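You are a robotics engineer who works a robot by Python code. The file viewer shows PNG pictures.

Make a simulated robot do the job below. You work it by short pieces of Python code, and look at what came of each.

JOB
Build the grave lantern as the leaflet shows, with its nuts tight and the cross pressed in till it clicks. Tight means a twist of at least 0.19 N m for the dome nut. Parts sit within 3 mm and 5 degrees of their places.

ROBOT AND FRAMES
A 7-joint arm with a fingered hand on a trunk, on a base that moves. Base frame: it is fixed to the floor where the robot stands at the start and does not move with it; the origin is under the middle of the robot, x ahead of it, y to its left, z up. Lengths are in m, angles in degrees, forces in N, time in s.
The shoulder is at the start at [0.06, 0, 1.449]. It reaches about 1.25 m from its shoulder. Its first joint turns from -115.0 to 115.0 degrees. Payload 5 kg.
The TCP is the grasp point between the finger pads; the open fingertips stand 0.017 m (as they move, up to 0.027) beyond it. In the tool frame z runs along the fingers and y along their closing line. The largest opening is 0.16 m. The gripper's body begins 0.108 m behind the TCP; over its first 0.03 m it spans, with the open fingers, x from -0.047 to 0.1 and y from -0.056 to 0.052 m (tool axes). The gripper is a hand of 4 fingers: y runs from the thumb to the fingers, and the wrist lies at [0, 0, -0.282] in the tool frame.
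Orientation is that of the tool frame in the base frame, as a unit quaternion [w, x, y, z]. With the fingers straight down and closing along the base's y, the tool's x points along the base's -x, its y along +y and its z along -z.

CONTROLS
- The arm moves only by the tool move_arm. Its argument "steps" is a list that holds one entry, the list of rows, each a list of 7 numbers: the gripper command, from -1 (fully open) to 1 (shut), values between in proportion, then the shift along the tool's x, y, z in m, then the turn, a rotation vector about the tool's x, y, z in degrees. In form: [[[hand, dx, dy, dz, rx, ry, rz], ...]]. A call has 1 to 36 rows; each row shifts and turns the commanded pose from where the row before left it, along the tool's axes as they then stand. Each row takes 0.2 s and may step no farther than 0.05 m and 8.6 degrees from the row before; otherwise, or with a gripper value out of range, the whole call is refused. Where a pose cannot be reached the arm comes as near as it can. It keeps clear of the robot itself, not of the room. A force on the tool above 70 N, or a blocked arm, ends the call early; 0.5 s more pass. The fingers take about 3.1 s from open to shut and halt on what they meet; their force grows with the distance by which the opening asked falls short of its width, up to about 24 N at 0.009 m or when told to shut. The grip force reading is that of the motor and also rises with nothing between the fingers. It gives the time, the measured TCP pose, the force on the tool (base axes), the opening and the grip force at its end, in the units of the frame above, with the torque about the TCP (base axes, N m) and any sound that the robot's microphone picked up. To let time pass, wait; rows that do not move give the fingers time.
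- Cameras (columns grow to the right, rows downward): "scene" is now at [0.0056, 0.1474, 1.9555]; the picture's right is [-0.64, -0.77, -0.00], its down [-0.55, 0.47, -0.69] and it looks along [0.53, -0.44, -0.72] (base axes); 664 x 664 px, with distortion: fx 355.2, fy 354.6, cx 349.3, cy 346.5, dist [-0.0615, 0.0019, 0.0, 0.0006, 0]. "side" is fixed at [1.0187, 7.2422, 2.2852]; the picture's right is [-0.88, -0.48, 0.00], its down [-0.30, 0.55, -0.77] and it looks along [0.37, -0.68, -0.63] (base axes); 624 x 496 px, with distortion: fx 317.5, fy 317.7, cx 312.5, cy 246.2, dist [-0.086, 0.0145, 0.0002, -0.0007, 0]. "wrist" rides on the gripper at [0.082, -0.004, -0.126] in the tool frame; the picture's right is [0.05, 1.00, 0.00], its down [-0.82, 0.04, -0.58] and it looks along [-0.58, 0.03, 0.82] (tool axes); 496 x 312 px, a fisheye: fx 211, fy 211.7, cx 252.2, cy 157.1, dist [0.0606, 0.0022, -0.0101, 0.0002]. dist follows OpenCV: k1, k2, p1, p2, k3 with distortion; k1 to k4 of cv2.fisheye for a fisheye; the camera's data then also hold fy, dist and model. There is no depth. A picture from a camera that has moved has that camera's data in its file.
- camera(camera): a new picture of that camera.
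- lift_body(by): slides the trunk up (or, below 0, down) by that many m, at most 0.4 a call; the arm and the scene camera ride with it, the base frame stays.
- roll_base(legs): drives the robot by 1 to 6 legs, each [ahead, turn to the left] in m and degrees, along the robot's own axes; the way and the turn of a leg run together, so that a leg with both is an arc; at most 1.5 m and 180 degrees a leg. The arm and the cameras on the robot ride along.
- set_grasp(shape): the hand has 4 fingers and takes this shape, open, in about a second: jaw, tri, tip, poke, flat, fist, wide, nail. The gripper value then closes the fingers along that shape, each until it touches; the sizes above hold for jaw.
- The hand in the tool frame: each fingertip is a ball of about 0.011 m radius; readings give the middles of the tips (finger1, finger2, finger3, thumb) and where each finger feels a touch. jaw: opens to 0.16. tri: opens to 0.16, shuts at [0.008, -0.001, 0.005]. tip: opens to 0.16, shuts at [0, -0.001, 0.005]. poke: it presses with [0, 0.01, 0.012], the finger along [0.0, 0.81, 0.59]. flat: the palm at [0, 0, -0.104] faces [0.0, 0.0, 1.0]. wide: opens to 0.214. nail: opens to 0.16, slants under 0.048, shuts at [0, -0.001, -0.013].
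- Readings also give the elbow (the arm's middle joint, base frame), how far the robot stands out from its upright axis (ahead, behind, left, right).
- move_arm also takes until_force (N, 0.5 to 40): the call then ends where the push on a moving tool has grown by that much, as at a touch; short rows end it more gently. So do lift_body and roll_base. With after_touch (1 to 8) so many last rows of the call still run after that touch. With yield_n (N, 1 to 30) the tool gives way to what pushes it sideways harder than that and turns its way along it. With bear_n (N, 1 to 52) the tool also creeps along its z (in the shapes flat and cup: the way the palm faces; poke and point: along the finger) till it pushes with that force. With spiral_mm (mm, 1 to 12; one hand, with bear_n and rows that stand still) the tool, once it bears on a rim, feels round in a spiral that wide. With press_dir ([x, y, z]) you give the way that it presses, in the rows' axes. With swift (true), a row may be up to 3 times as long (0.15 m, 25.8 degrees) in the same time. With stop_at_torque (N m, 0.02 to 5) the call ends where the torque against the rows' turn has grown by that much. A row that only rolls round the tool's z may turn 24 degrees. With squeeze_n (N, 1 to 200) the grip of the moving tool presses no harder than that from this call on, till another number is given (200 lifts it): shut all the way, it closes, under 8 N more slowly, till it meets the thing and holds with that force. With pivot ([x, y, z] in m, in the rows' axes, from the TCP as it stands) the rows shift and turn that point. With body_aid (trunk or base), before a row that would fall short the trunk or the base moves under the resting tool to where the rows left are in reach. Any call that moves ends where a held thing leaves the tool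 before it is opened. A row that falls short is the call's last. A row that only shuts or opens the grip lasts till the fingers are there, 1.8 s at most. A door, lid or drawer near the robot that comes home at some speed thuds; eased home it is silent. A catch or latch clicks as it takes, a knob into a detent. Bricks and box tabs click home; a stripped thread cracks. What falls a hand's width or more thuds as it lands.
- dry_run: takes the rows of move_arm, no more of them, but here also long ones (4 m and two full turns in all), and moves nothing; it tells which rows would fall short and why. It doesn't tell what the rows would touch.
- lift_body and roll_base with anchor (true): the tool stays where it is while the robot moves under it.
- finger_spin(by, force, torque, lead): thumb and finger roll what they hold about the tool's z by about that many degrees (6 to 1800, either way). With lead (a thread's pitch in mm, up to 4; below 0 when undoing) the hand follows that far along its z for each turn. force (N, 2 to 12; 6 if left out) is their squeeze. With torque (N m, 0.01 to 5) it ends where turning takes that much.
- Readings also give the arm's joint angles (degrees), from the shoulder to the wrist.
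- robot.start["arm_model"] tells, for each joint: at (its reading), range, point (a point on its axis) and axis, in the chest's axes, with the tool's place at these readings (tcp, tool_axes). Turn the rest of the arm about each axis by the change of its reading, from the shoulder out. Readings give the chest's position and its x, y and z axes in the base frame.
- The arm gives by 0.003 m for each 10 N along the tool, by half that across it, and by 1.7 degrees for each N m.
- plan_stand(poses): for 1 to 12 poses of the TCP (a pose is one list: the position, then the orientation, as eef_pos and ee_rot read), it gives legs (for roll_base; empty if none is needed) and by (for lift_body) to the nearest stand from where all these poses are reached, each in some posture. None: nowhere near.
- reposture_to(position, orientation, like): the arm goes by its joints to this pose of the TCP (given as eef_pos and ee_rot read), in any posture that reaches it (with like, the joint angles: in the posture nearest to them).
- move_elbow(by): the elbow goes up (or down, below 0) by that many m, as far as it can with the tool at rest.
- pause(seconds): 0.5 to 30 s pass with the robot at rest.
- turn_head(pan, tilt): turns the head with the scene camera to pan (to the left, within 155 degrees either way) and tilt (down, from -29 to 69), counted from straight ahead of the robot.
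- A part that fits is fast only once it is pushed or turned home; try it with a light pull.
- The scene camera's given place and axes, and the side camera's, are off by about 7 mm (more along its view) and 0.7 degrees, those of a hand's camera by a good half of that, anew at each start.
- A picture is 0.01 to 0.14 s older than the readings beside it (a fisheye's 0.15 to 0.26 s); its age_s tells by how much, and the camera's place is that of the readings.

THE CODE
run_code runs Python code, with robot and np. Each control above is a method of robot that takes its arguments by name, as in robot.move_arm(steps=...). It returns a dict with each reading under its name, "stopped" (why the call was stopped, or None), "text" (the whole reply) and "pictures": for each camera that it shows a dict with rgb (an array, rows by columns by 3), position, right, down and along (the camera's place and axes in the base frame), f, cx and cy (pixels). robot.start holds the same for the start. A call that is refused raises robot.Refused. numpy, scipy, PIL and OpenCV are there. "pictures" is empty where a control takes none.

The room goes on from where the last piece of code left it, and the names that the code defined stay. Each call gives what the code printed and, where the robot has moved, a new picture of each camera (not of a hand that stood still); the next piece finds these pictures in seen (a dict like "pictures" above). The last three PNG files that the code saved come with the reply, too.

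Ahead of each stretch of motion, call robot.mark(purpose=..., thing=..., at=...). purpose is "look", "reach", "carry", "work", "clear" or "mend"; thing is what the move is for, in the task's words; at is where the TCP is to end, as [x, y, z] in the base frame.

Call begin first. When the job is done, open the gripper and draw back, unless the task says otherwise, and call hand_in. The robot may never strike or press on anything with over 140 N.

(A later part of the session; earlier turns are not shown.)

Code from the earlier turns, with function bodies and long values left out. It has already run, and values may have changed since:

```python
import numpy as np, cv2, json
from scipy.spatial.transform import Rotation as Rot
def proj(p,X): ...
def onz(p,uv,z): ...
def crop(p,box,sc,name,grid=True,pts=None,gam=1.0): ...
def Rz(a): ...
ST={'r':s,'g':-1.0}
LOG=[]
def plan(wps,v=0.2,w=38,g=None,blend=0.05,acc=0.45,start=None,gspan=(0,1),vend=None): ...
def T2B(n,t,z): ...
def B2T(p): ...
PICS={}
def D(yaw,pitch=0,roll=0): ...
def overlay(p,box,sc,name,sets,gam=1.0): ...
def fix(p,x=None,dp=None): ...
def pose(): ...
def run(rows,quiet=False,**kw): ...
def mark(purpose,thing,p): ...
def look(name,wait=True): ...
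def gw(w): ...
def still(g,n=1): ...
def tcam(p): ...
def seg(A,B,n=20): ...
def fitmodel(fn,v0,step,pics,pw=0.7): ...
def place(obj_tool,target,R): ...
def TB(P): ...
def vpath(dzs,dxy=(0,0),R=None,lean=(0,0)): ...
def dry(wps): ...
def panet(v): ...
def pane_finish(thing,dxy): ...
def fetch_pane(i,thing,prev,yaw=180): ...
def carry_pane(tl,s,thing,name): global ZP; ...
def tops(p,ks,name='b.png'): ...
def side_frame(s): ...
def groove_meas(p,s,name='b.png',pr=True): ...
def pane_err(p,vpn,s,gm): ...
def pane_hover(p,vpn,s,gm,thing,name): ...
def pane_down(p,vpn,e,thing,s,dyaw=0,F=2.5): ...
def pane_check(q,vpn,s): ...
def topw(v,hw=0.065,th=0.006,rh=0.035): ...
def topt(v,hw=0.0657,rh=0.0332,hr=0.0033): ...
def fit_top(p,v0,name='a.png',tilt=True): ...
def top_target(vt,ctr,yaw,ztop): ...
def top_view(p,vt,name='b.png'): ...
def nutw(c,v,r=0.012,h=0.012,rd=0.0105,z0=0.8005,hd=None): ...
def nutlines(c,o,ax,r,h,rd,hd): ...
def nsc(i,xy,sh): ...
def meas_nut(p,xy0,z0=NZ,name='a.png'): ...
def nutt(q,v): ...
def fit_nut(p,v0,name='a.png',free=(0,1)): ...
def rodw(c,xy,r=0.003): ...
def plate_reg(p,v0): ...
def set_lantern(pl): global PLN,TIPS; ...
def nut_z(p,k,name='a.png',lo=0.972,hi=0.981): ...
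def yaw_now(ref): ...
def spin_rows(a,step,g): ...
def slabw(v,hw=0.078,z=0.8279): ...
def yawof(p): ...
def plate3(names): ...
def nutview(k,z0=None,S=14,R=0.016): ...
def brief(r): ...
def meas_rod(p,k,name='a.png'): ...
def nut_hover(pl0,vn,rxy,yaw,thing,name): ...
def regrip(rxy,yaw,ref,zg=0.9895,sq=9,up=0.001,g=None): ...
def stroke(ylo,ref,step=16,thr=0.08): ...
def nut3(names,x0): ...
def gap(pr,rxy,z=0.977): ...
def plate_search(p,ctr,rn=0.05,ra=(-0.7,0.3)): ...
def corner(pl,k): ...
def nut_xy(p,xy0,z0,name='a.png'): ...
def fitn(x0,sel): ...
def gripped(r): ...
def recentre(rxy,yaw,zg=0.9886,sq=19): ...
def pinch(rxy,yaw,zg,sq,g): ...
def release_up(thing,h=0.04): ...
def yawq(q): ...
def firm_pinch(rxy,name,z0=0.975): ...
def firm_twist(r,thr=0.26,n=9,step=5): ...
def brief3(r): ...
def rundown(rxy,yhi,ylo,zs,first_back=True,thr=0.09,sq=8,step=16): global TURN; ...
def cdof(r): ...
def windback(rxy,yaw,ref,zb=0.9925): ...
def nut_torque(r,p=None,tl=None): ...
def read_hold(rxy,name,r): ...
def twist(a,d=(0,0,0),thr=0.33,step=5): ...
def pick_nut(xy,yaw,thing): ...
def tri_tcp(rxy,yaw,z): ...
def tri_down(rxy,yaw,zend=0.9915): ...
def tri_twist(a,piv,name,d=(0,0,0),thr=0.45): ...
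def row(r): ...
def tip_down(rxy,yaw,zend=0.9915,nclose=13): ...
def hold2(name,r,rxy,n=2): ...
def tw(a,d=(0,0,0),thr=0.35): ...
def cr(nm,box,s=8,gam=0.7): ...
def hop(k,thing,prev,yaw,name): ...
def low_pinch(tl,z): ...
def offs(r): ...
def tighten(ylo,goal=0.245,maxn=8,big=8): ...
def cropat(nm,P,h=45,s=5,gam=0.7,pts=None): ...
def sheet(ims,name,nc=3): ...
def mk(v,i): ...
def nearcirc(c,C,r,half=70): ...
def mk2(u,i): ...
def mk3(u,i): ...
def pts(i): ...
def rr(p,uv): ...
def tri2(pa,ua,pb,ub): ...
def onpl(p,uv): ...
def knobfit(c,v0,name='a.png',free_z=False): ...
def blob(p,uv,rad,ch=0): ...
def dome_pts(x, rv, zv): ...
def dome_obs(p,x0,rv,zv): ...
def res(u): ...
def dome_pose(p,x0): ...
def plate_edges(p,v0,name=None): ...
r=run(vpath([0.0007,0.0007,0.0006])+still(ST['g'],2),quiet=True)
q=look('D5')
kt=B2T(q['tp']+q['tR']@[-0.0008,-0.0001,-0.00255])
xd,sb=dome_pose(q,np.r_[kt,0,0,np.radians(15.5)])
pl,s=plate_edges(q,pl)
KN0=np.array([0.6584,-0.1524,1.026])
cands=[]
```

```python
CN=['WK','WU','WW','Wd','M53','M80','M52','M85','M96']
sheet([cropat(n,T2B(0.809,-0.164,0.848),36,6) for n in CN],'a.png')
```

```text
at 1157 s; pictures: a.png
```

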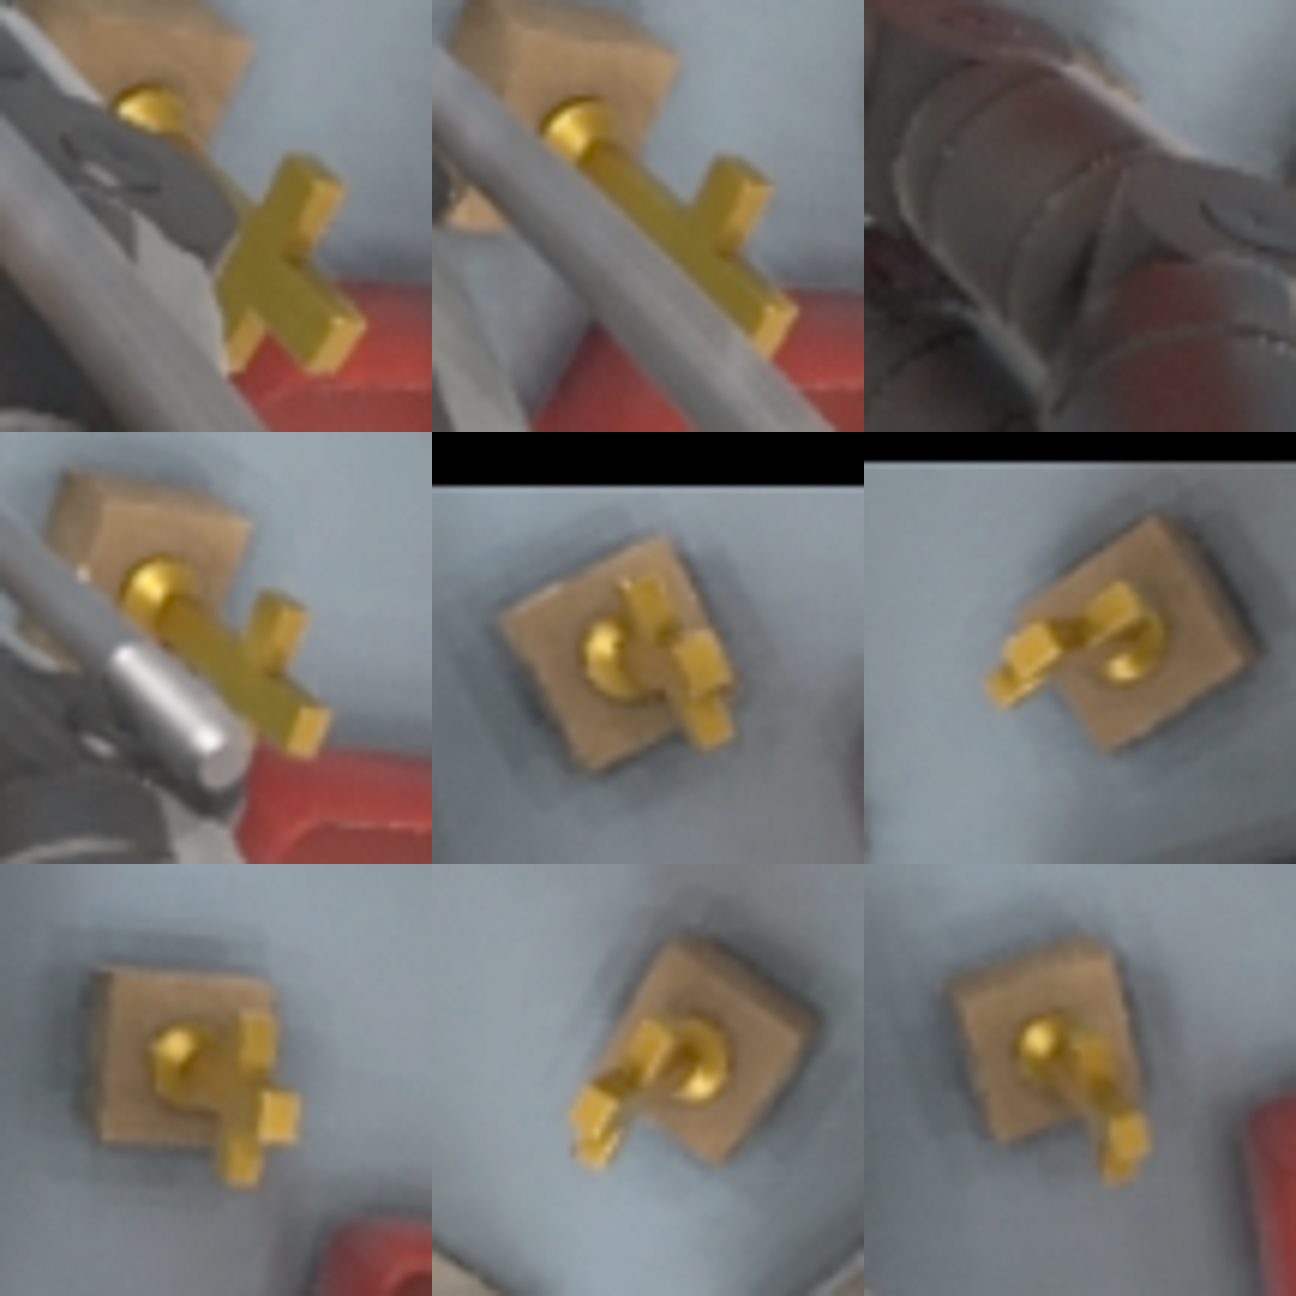

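```python
CN=['M53','M80','M52','M85','M96','M47','Wd','WK','D4']; pcs=[fix(PICS[n]) for n in CN]
def rect(n,t,yaw,z,x0,x1,y0,y1,m=8):
    R=Rz(np.degrees(yaw)); P=lambda a,b:TB(np.array([n,t,z])+R@[a,b,0]); C=[(x0,y0),(x1,y0),(x1,y1),(x0,y1)]
    return [seg(P(*C[i]),P(*C[(i+1)%4]),m) for i in range(4)]
def m_top(v,i): return rect(v[0],v[1],0,v[2],-v[3],v[3],-v[4],v[4],6)
vt,s=fitmodel(m_top,[0.809,-0.164,0.879,0.0035,0.005],[.0007,.0007,.001,.0004,.0004],pcs); print('top',vt,s)
def m_blk(v,i): return rect(v[0],v[1],v[2],v[3],-v[4],v[4],-v[4],v[4],14)
vb,s=fitmodel(m_blk,[0.809,-0.164,0,0.818,0.02],[.001,.001,.02,.002,.001],pcs[:6]); print('block',vb,s)
def m_arm(v,i):
    a=rect(vt[0],vt[1],v[0],v[1],-vt[3],vt[3],0.009,v[2],6); b=rect(vt[0],vt[1],v[0],v[1],-vt[3],vt[3],-v[2],-0.009,6)
    return [a[1],a[2],a[3],b[0]]
best=max((fitmodel(m_arm,[0,z,0.018],[.02,.001,.001],pcs) for z in(0.864,0.868)),key=lambda x:x[1]); va=best[0]; print('arms',best)
def m_col(v,i): return [nearcirc(pcs[i],T2B(v[0],v[1],v[2]),v[3],100)]
vc,s=fitmodel(m_col,[*vt[:2],vb[3]+0.001,0.009],[.0005,.0005,.001,.0005],pcs[:7]); print('collar',vc,s)
def pts(i): return np.vstack(m_top(vt,i)+m_blk(vb,i)+m_arm(va,i)+m_col(vc,i))
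sheet([cropat(n,T2B(0.809,-0.164,0.848),36,6,pts=pts(i)) for i,n in enumerate(CN)],'a.png')
```

```text
top [ 0.8102 -0.1647  0.8784  0.0036  0.0046] 0.36918147887645836
block [ 0.8099 -0.1646  0.0139  0.8204  0.0201] 0.2653404102595105
arms (array([0.028 , 0.8634, 0.0177]), np.float64(0.29452766501129585))
collar [ 0.8051 -0.1603  0.822   0.0025] 0.6241000622227174
at 1157 s; pictures: a.png
```

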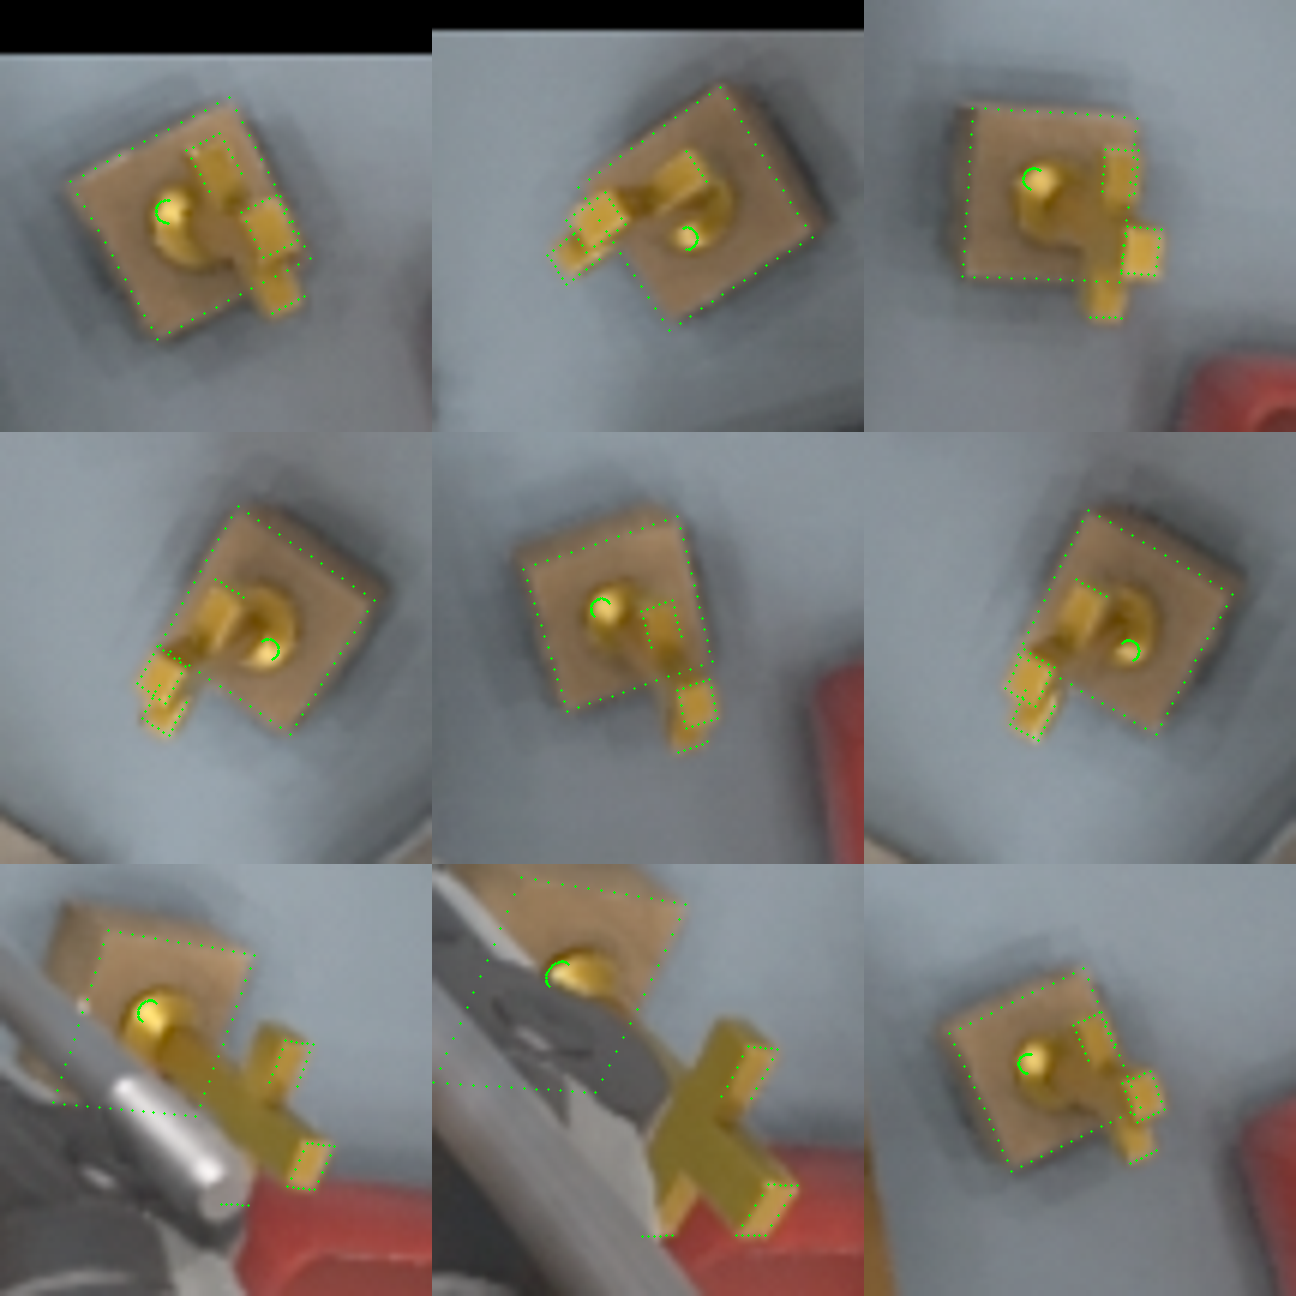

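```python
def onx(c,uv,x):
    d=rr(c,uv); return c['position']+d*(x-c['position'][0])/d[0]
for nm,uvs in (('D1',[(129,172),(107,178),(108,215),(108,260)]),('M86',[(133,172),(111,178),(112,215),(112,260)]),('D5',[(143,170),(121,175),(118,215),(116,260)])):
    c=tcam(PICS[nm]); print(nm,[(onx(c,u,x)*1e3).round(0).tolist() for u in uvs for x in (0.013,0.0)])
ims=[cr('D1',(90,110,230,290),5,0.5),cr('D5',(90,110,230,290),5,0.5)]; sheet(ims,'a.png',2)
crop(PICS['D3'],(350,10,470,190),6,'b.png',gam=0.7); crop(PICS['D1'],(400,0,496,130),8,'c.png',gam=0.7)
```

```text
D1 [[13.0, -64.0, -53.0], [0.0, -75.0, -38.0], [13.0, -75.0, -60.0], [0.0, -88.0, -46.0], [13.0, -61.0, -83.0], [0.0, -72.0, -73.0], [13.0, -51.0, -103.0], [0.0, -60.0, -98.0]]
M86 [[13.0, -62.0, -53.0], [0.0, -73.0, -38.0], [13.0, -72.0, -59.0], [0.0, -85.0, -46.0], [13.0, -59.0, -82.0], [0.0, -69.0, -73.0], [13.0, -49.0, -103.0], [0.0, -58.0, -97.0]]
D5 [[13.0, -56.0, -51.0], [0.0, -67.0, -36.0], [13.0, -67.0, -56.0], [0.0, -80.0, -42.0], [13.0, -56.0, -82.0], [0.0, -66.0, -72.0], [13.0, -47.0, -102.0], [0.0, -56.0, -97.0]]
at 1157 s; pictures: a.png, b.png, c.png
```

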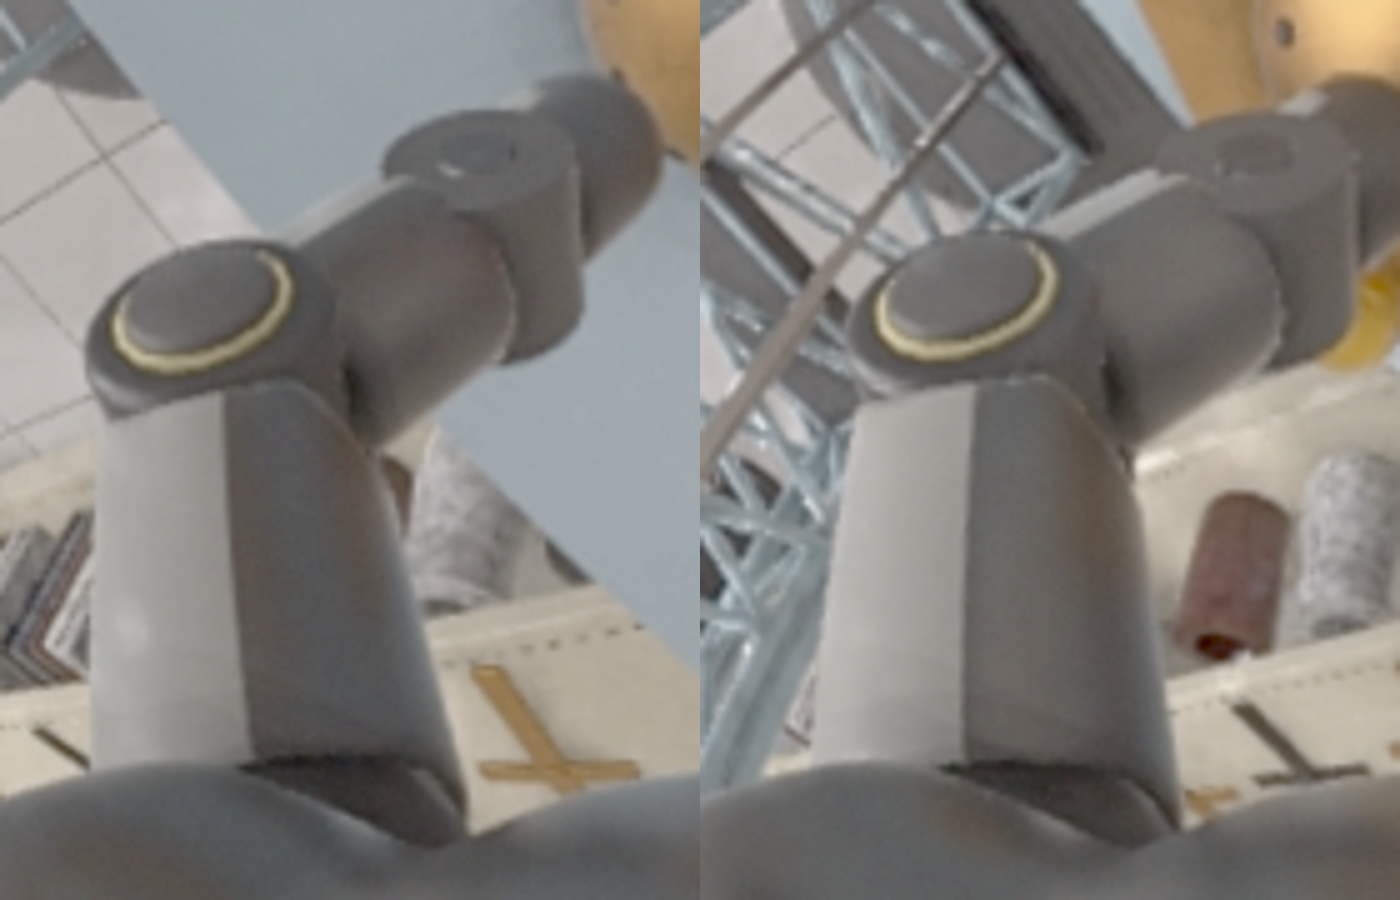

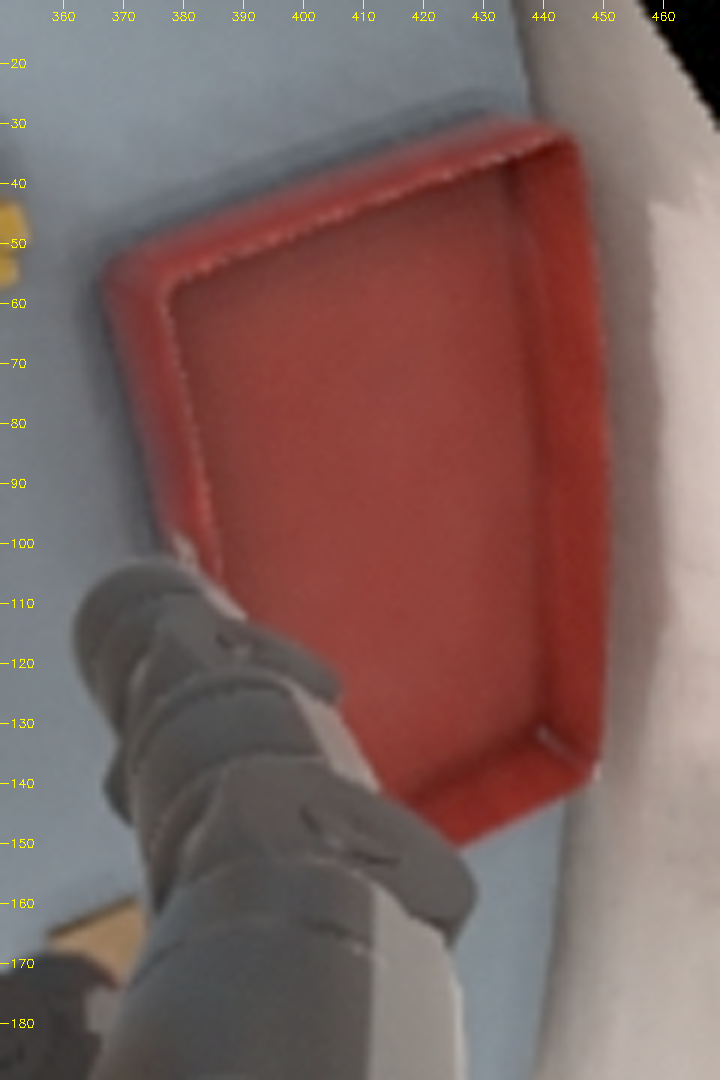

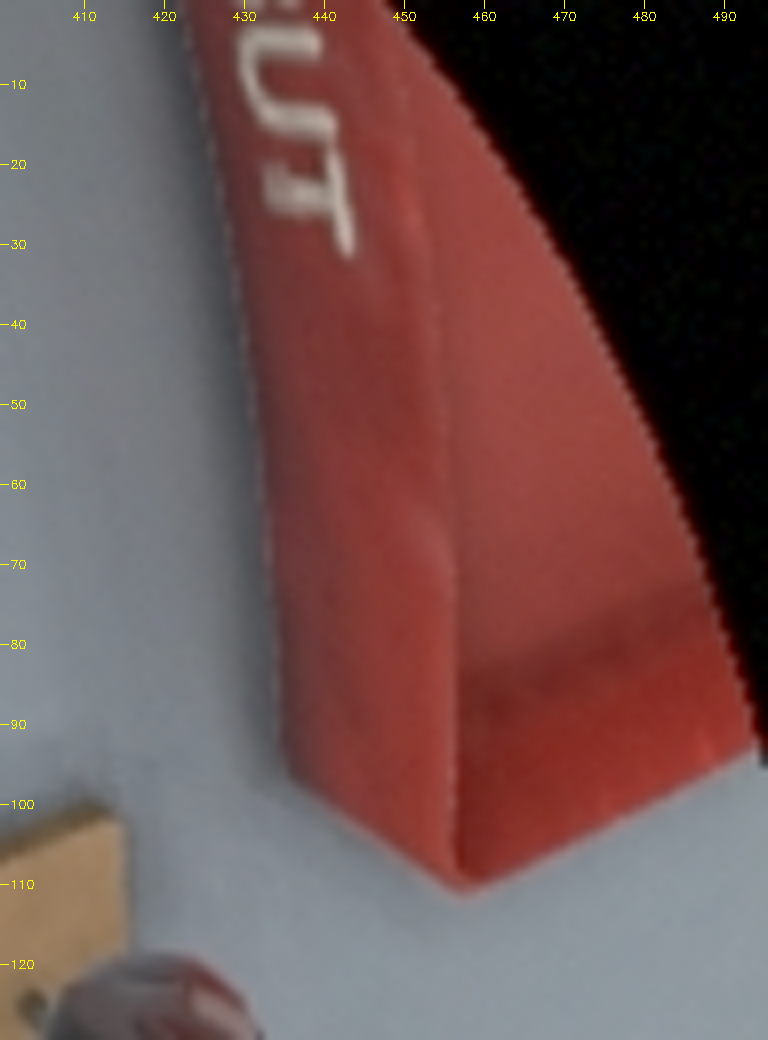

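```python
def vert(c,uvb,uvt):
    B=onz(c,np.array([uvb]),0.8)[0]; zs=np.arange(0.8,0.88,0.0005); e=[np.linalg.norm(proj(c,np.r_[B[:2],z])[0]-uvt) for z in zs]; return B2T(B).round(4),zs[np.argmin(e)].round(4),round(min(e),1)
print(vert(fix(PICS['D1']),(435,96),(457,111))); print(vert(fix(PICS['D3']),(367,54),(376.5,56.5)))
for r in LOG[-400:]:
    if r['shape']=='tip' and r['time_s'] in(1146.8,1144.0,1157.4,1140.9): print(r['time_s'],r['width'],r['fingertips'])
```

```text
(array([ 0.8654, -0.4596,  0.8   ]), np.float64(0.8415), np.float64(1.0))
(array([ 0.8661, -0.209 ,  0.8   ]), np.float64(0.834), np.float64(0.9))
1140.9 0.0343 [[0.0294, 0.1137, -0.007], [0.0006, 0.0254, 0.006], [-0.0302, 0.1143, -0.0074], [-0.0005, -0.0289, 0.0033]]
1144.0 0.0387 [[0.0299, 0.125, -0.0145], [-0.0002, 0.0302, 0.0076], [-0.0301, 0.1245, -0.0146], [0.0006, -0.0331, 0.0039]]
1146.8 0.0178 [[0.0301, 0.1107, -0.0036], [-0.0001, 0.0184, 0.0057], [-0.0308, 0.1105, -0.0036], [-0.0001, -0.0205, 0.0042]]
1157.4 0.0155 [[0.0299, 0.0946, 0.0034], [0.0002, 0.0154, 0.0061], [-0.0304, 0.101, 0.0024], [0.0007, -0.0196, 0.0027]]
at 1157 s; pictures: none, as the robot has not moved
```

```python
p0,R0=pose(); b0=B2T(p0); mark('clear','dome',p0+[0,0,0.035])
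r=run([[gw(0.026),0,0,-0.0008,0,0,0]]+still(gw(0.036)),quiet=True); brief(r)
if cdof(r)<0.05 or (r.get('touch') and any(x is not None for x in r['touch'])): r=run(still(gw(0.036),2),quiet=True); brief(r)
RXr=Rot.from_euler('x',-4,degrees=True).as_matrix(); YC=271.3; RC=D(YC)@RXr; PC=np.array([0,-0.001,0.005]); CX=np.array([0.8101,-0.1647])
print(B2T(RC[:,1]),B2T(RC[:,2]))
mark('reach','cross',place(PC,T2B(*CX,0.856),RC))
wps=[(T2B(b0[0],b0[1],1.068),R0),(T2B(0.824,-0.165,1.068),RC),(T2B(0.824,-0.165,0.925),RC),(place(PC,T2B(CX[0]+0.001,CX[1],0.891),RC),RC)]
print(dry(wps)['text'][:60])
r=run(plan(wps,v=0.16,w=36,acc=0.22,blend=[0.016,0.03,0.01],g=gw(0.022),gspan=(0.25,0.6)),quiet=True); brief(r)
q=look('X1'); c=fix(q); brief(ST['r']); print(ST['r']['mean force'])
crop(q,(190,50,310,170),8,'a.png',gam=0.7)
```

```text
1159.7 [ 0.6597 -0.1526  1.0213] yaw 235.8 Ftool [0.4 1.4 0.1] Mz 0.02 gf 0.0 cd 57.5 tch None 
[0.9973 0.0226 0.0698] [ 0.0697  0.0016 -0.9976]
every row is in reach
fingertips at the last pose, as now be
1163.4 [ 0.8115 -0.1646  0.8965] yaw 271.2 Ftool [-0.4  0.3  0. ] Mz -0.01 gf 0.0 cd 44.3 tch None 
1163.9 [ 0.811  -0.1643  0.8968] yaw 271.1 Ftool [0.4 0.4 0. ] Mz 0.0 gf 0.1 cd 44.3 tch None 
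[-0.49, 0.06, -0.06]
at 1164 s; pictures: scene, wrist, side, a.png
```

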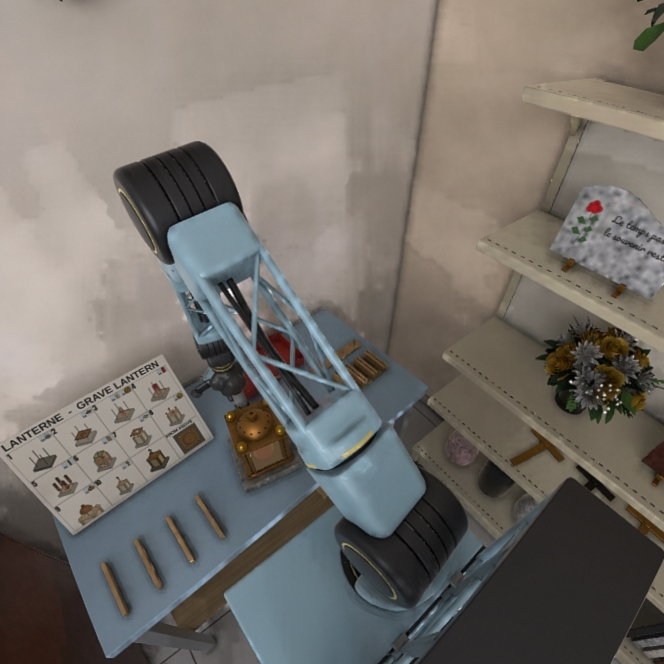

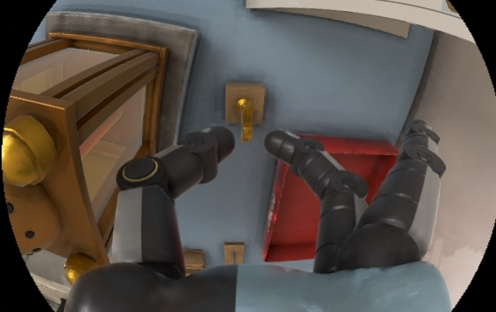

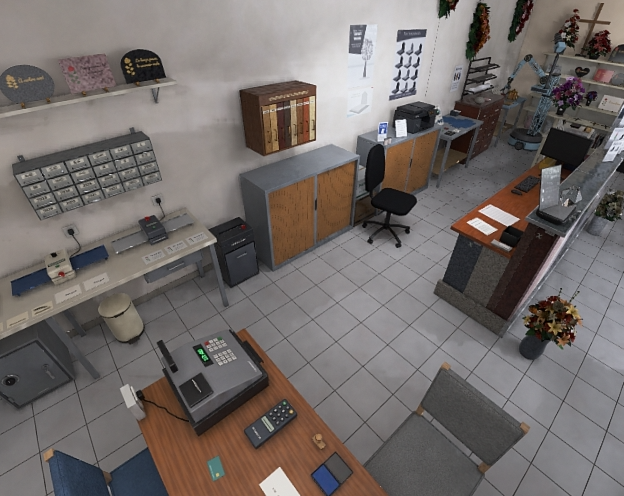

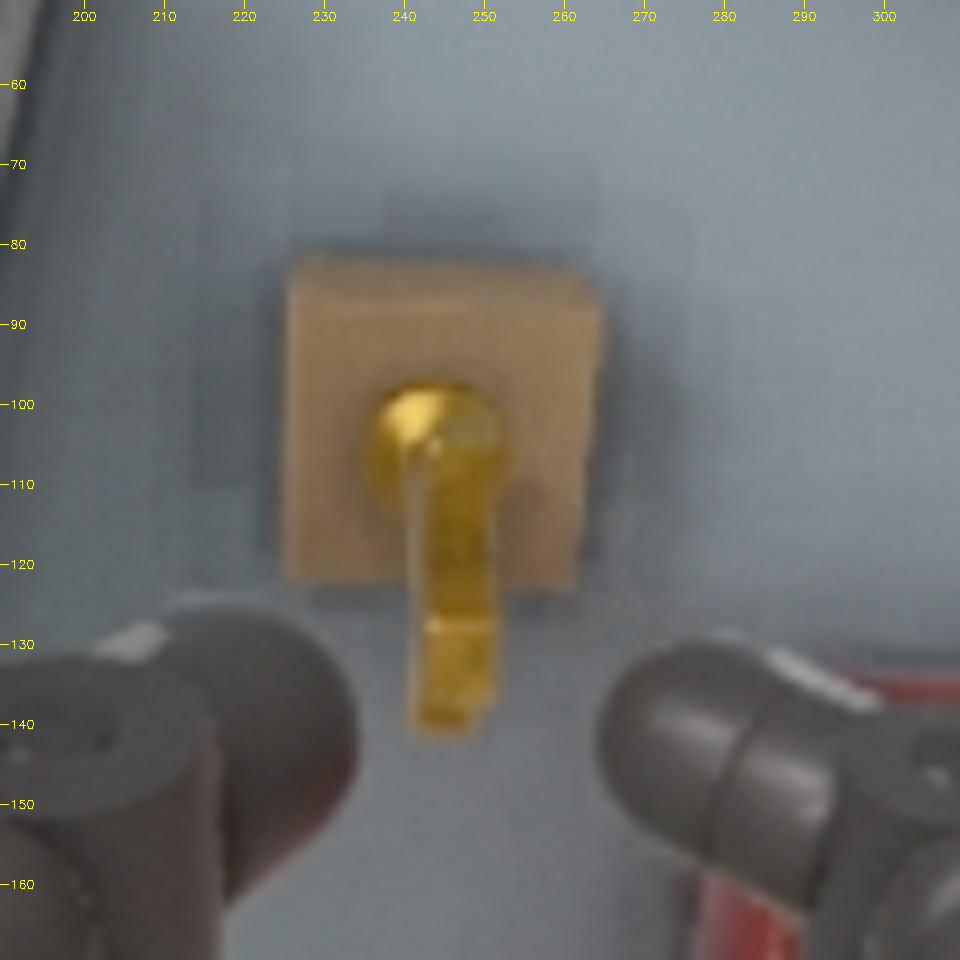

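```python
HT,HW_,LA,ZT_,ZA,ZC,RCO=0.0035,0.0048,0.018,0.8784,0.8634,0.8215,0.0095
def cross_lines(n,t,yaw,z0=0,tilt=(0,0),c=None):
    # local frame: origin on the axis at height 0.856 (as it stood in the block); x normal to the faces, y along the arms
    R=Rot.from_rotvec([tilt[0],tilt[1],0]).as_matrix()@Rz(np.degrees(yaw)); o=np.array([n,t,0.856+z0])
    P=lambda a,b,z:TB(o+R@[a,b,z-0.856])
    top=[seg(P(-HT,-HW_,ZT_),P(HT,-HW_,ZT_),6),seg(P(HT,-HW_,ZT_),P(HT,HW_,ZT_),6),seg(P(HT,HW_,ZT_),P(-HT,HW_,ZT_),6),seg(P(-HT,HW_,ZT_),P(-HT,-HW_,ZT_),6)]
    arm=[seg(P(HT,HW_,ZA),P(HT,LA,ZA),8),seg(P(-HT,HW_,ZA),P(-HT,LA,ZA),8),seg(P(-HT,LA,ZA),P(HT,LA,ZA),6),seg(P(-HT,-LA,ZA),P(HT,-LA,ZA),6)]
    a=np.radians(np.linspace(-35,215,30)); col=np.array([P(RCO*np.cos(x),RCO*np.sin(x),ZC) for x in a])
    return top,arm,col,P
def fn(v,i): t_,a_,c_,P=cross_lines(v[0],v[1],v[2]); return t_+a_
vx,s=fitmodel(fn,[*CX,0.02],[.0005,.0005,.02],[c]); print(vx,s)
def fnc(v,i):
    a=np.radians(np.linspace(-35,215,30)); return [np.array([T2B(v[0]+v[2]*np.cos(x),v[1]+v[2]*np.sin(x),ZC) for x in a])]
vcc,s=fitmodel(fnc,[*vx[:2],0.0095],[.0004,.0004,.0004],[c]); print(vcc,s)
vb2,s=fitmodel(lambda v,i:rect(v[0],v[1],v[2],0.8204,-.0201,.0201,-.0201,.0201,14),vb[:3],[.0005,.0005,.01],[c]); print(vb2,s)
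overlay(q,(215,75,280,150),14,'a.png',[np.vstack([proj(c,l) for l in fn(vx,0)+fnc(vcc,0)+rect(*vb2,0.8204,-.0201,.0201,-.0201,.0201,14)])],gam=0.7)
```

```text
[ 0.8105 -0.164   0.0352] 0.24899052455879853
[ 0.8109 -0.1643  0.0089] 0.298124093286967
[ 0.8107 -0.1639  0.0197] 0.24263592823317803
at 1164 s; pictures: a.png
```

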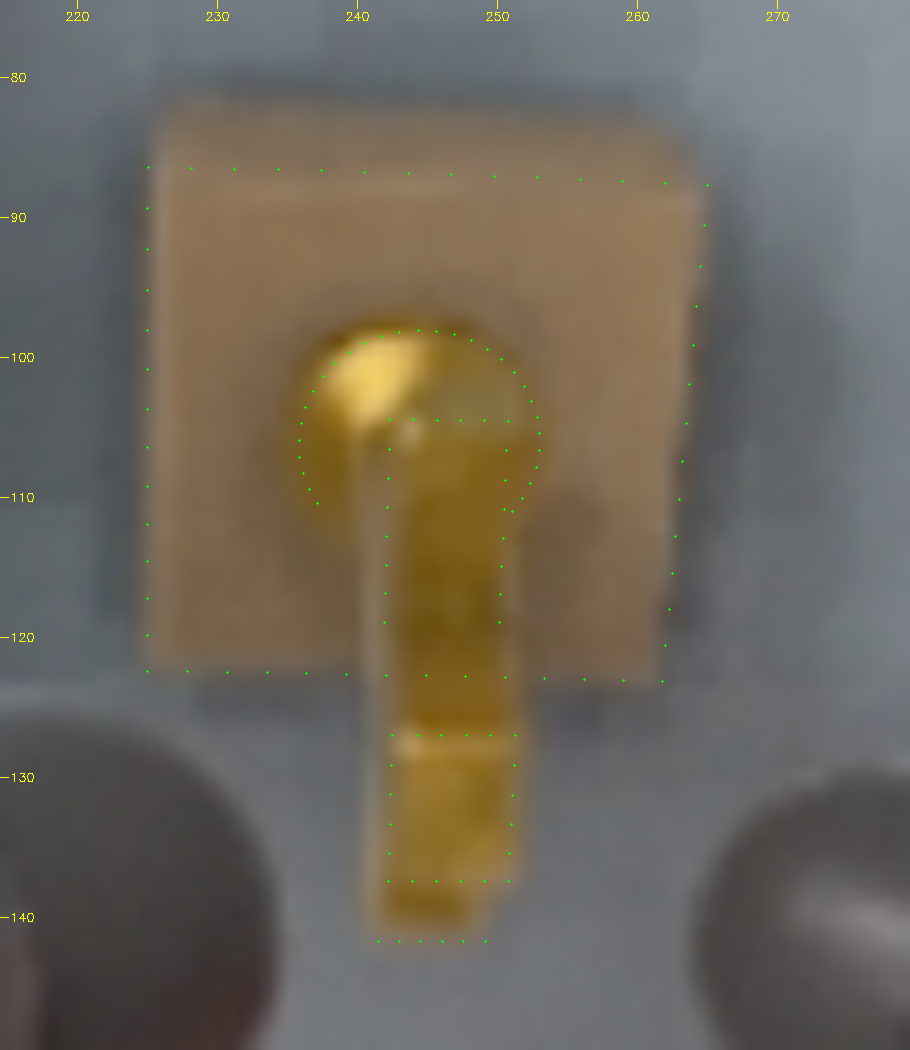

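```python
PC=np.array([0,-0.0004,0.005]); CX=np.array([0.8106,-0.1641]); pt=place(PC,T2B(*CX,0.856),RC); p0,R0=pose(); print(B2T(pt),B2T(p0))
mark('reach','cross',pt)
r=run(plan([(np.r_[pt[:2],p0[2]-0.008],RC),(pt,RC)],v=0.03,acc=0.1,blend=0.004,g=gw(0.016),gspan=(0.4,1)),until_force=5,quiet=True); brief(r)
if not r['stopped']:
    r=run(still(1),squeeze_n=16,quiet=True); brief(r)
q=look('X2'); c=fix(q); brief(ST['r']); print(ST['r']['mean force'],ST['r']['moment'],ST['r']['fingertips'])
overlay(q,(205,85,295,180),10,'a.png',[np.vstack([proj(c,l) for l in fn([*CX,0.028],0)+fnc([*CX,0.0093],0)+rect(*vb2,0.8204,-.0201,.0201,-.0201,.0201,14)])],gam=0.7)
```

```text
[ 0.8107 -0.1641  0.861 ] [ 0.811  -0.1643  0.8968]
1166.2 [ 0.8113 -0.1641  0.8611] yaw 271.4 Ftool [-0.4 -0.2 -0.6] Mz 0.0 gf 0.1 cd 39.2 tch None 
1167.7 [ 0.8116 -0.164   0.8611] yaw 271.4 Ftool [-0.4  0.1  0.1] Mz 0.0 gf 16.0 cd 25.0 tch ([0.0001, 0.0042, 0.0055], [-0.0001, -0.0045, 0.0044]) 
1168.2 [ 0.8118 -0.1641  0.8611] yaw 271.5 Ftool [ 0.2 -0.1 -0.3] Mz 0.0 gf 15.8 cd 25.0 tch ([0.0003, 0.0038, 0.0046], [0.0003, -0.0038, 0.0049]) 
[0.19, -0.12, -0.15] [0.0, 0.0, 0.0] [[0.03, 0.1074, -0.0008], [0.0003, 0.0121, 0.0062], [-0.0289, 0.0994, 0.0016], [0.001, -0.0129, 0.0035]]
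at 1168 s; pictures: scene, wrist, side, a.png
```

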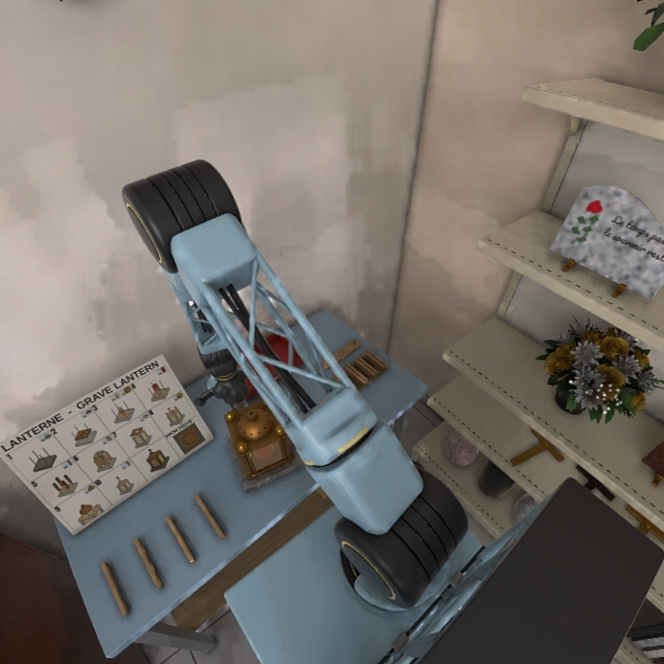

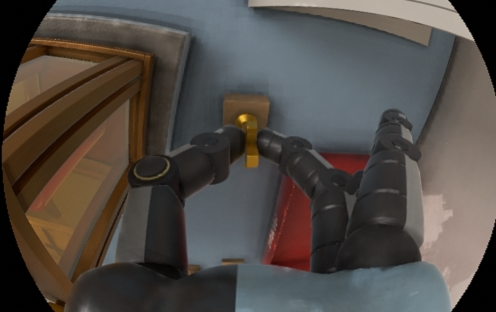

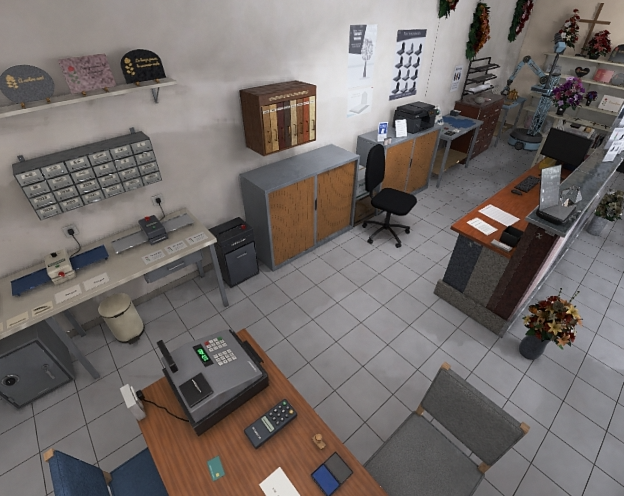

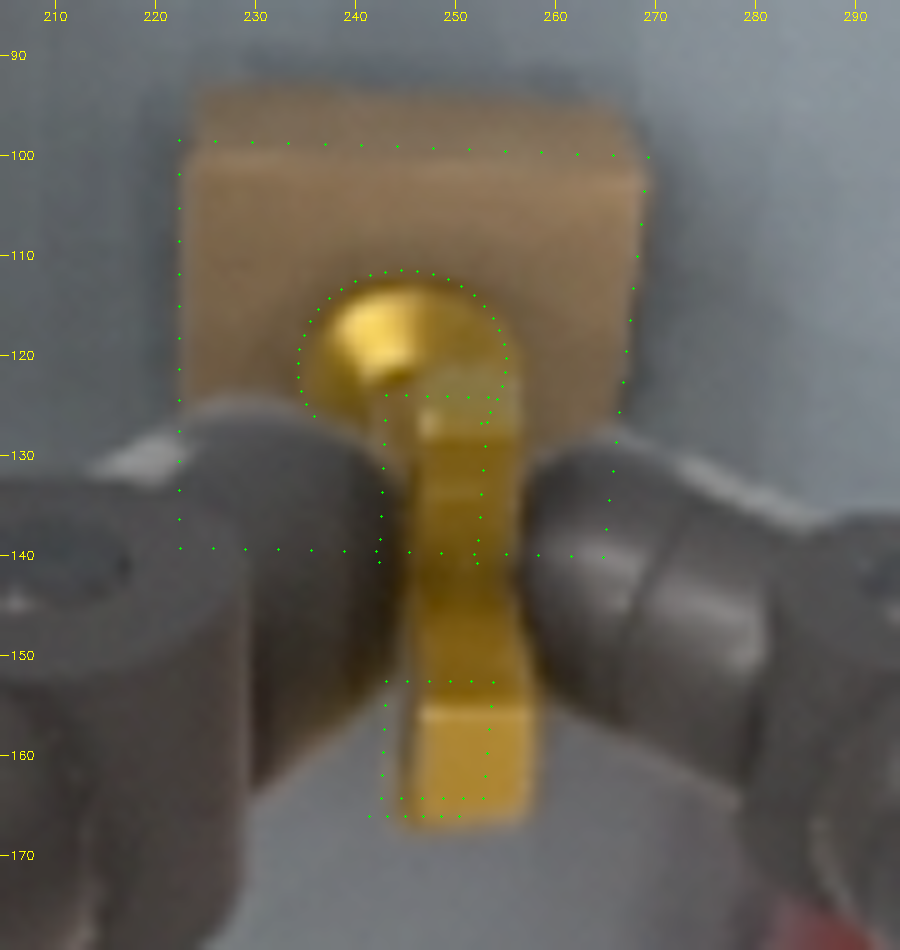

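```python
mark('carry','cross',T2B(KN0[0],KN0[1],1.0667))
r=run(vpath([-0.002,-0.003,-0.004,-0.005,-0.005,-0.005,-0.004]),until_force=8,quiet=True); brief(r)
q=look('X3'); c=fix(q); brief(ST['r']); print(ST['r']['mean force'],ST['r']['moment'])
crop(q,(205,75,295,180),10,'a.png',gam=0.7)
```

```text
1170.0 [ 0.8111 -0.1639  0.891 ] yaw 271.5 Ftool [-0.4  0.4  0.9] Mz 0.03 gf 16.1 cd 25.0 tch ([-0.0003, 0.0033, 0.0047], [0.0004, -0.0044, 0.004]) 
1170.5 [ 0.8108 -0.1637  0.8909] yaw 271.5 Ftool [-0.4 -0.4  0.5] Mz 0.0 gf 16.0 cd 25.0 tch ([-0.0003, 0.0038, 0.0052], [0.0001, -0.0037, 0.0041]) 
[0.33, 0.05, -0.71] [0.01, -0.01, 0.0]
at 1171 s; pictures: scene, wrist, side, a.png
```

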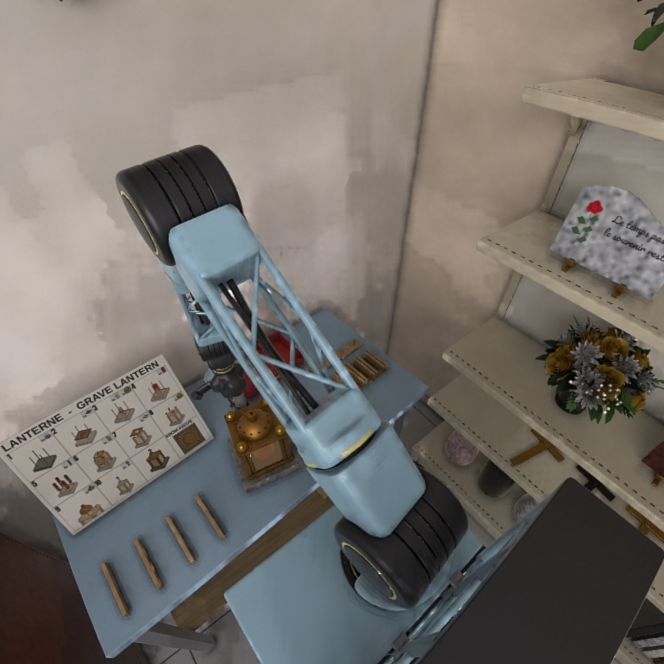

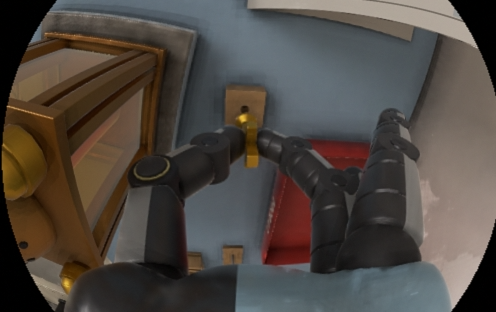

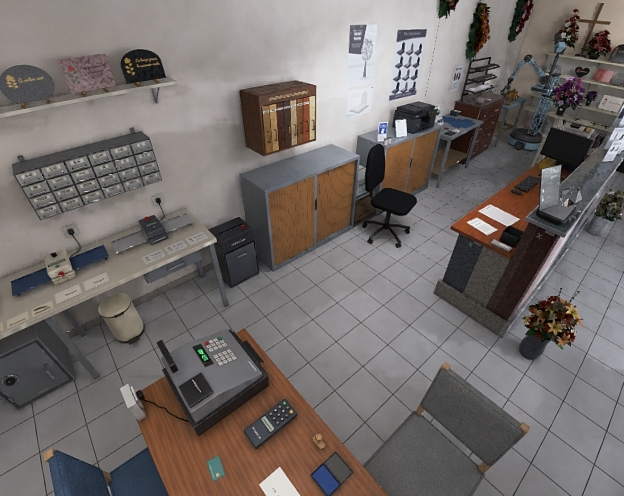

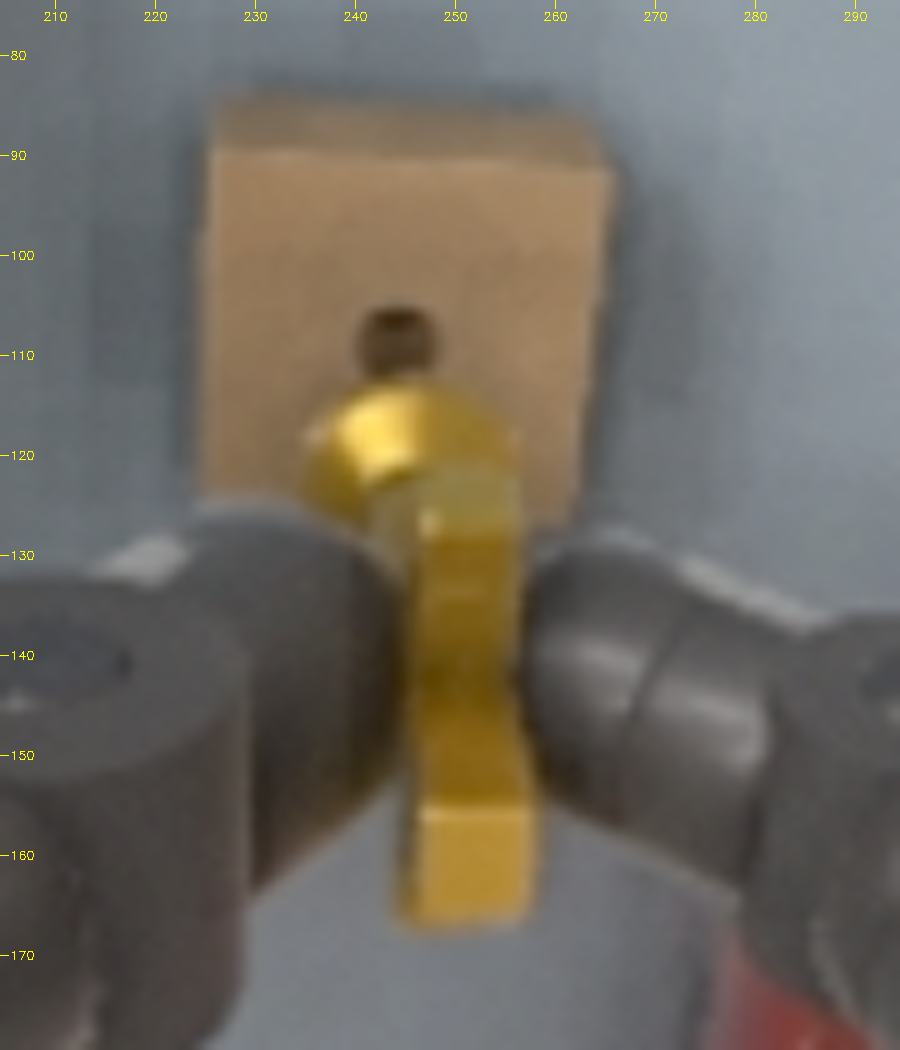

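```python
c1,c2,c3=[fix(PICS[n]) for n in('X1','X2','X3')]
def blkfit(c,vmax,v0):
    def f(v,i):
        out=[]
        for l in rect(v[0],v[1],v[2],0.8204,-.0198,.0198,-.0198,.0198,24):
            uv=proj(c,l); ok=uv[:,1]<vmax
            if ok.sum()>6: out.append(l[ok])
        return out
    return fitmodel(f,v0,[.0005,.0005,.01],[c])[0]
b1=blkfit(c1,124,vb2); b2=blkfit(c2,124,[0.8108,-0.1655,0.02]); b3=blkfit(c3,123,[0.8108,-0.165,0.02]); print(b1,b2,b3)
h3,s=fitmodel(lambda v,i:[np.array([T2B(v[0]+v[2]*np.cos(x),v[1]+v[2]*np.sin(x),0.8204) for x in np.radians(np.linspace(-30,210,24))])],[*b3[:2],0.004],[.0003,.0003,.0003],[c3]); print('hole',h3,s,'rel',(h3[:2]-b3[:2])*1e3)
H2=b2[:2]+h3[:2]-b3[:2]; q2=PICS['X2']; print('hole in X2',H2,'tool',(q2['tR'].T@(T2B(*H2,0.8204)-q2['tp'])*1e3).round(2))
LA=0.0175; RCO=0.0093
def fnx(v,i):
    t_,a_,c_,P=cross_lines(v[0],v[1],v[2],tilt=v[3:5]); cc=c2
    a=np.radians(np.linspace(0,200,26)); col=np.array([P(RCO*np.cos(x),RCO*np.sin(x),ZC) for x in a])
    return t_+a_[:3]+[col,col]
best=max((fitmodel(fnx,[0.813,t0,0.02,a0,0.04],[.0004,.0004,.015,.01,.01],[c2]) for t0 in(-0.165,-0.166) for a0 in(0,0.02,-0.02)),key=lambda x:x[1]); vx2=best[0]; print(vx2,np.degrees(vx2[2:]),best[1])
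P=cross_lines(*vx2[:3],tilt=vx2[3:5])[3]; print('root',B2T(P(0,0,0.8204)).round(4),'tip',B2T(P(0,0,0.806)).round(4))
overlay(q2,(215,90,280,175),12,'a.png',[np.vstack([proj(c2,l) for l in fnx(vx2,0)+rect(*b2,0.8204,-.0198,.0198,-.0198,.0198,14)])],gam=0.7)
```

```text
[ 0.8105 -0.1637  0.0186] [ 0.8109 -0.1648  0.0122] [ 0.8105 -0.1645  0.0175]
hole [ 0.8104 -0.1645  0.004 ] 0.4866144752226483 rel [-0.0643  0.0908]
hole in X2 [ 0.8108 -0.1647] tool [-0.55 -3.83 40.58]
[ 0.8129 -0.1659  0.0226  0.001   0.0246] [1.2921 0.0548 1.4072] 0.3401430673670418
root [ 0.812  -0.1658  0.8204] tip [ 0.8117 -0.1658  0.806 ]
at 1171 s; pictures: a.png
```

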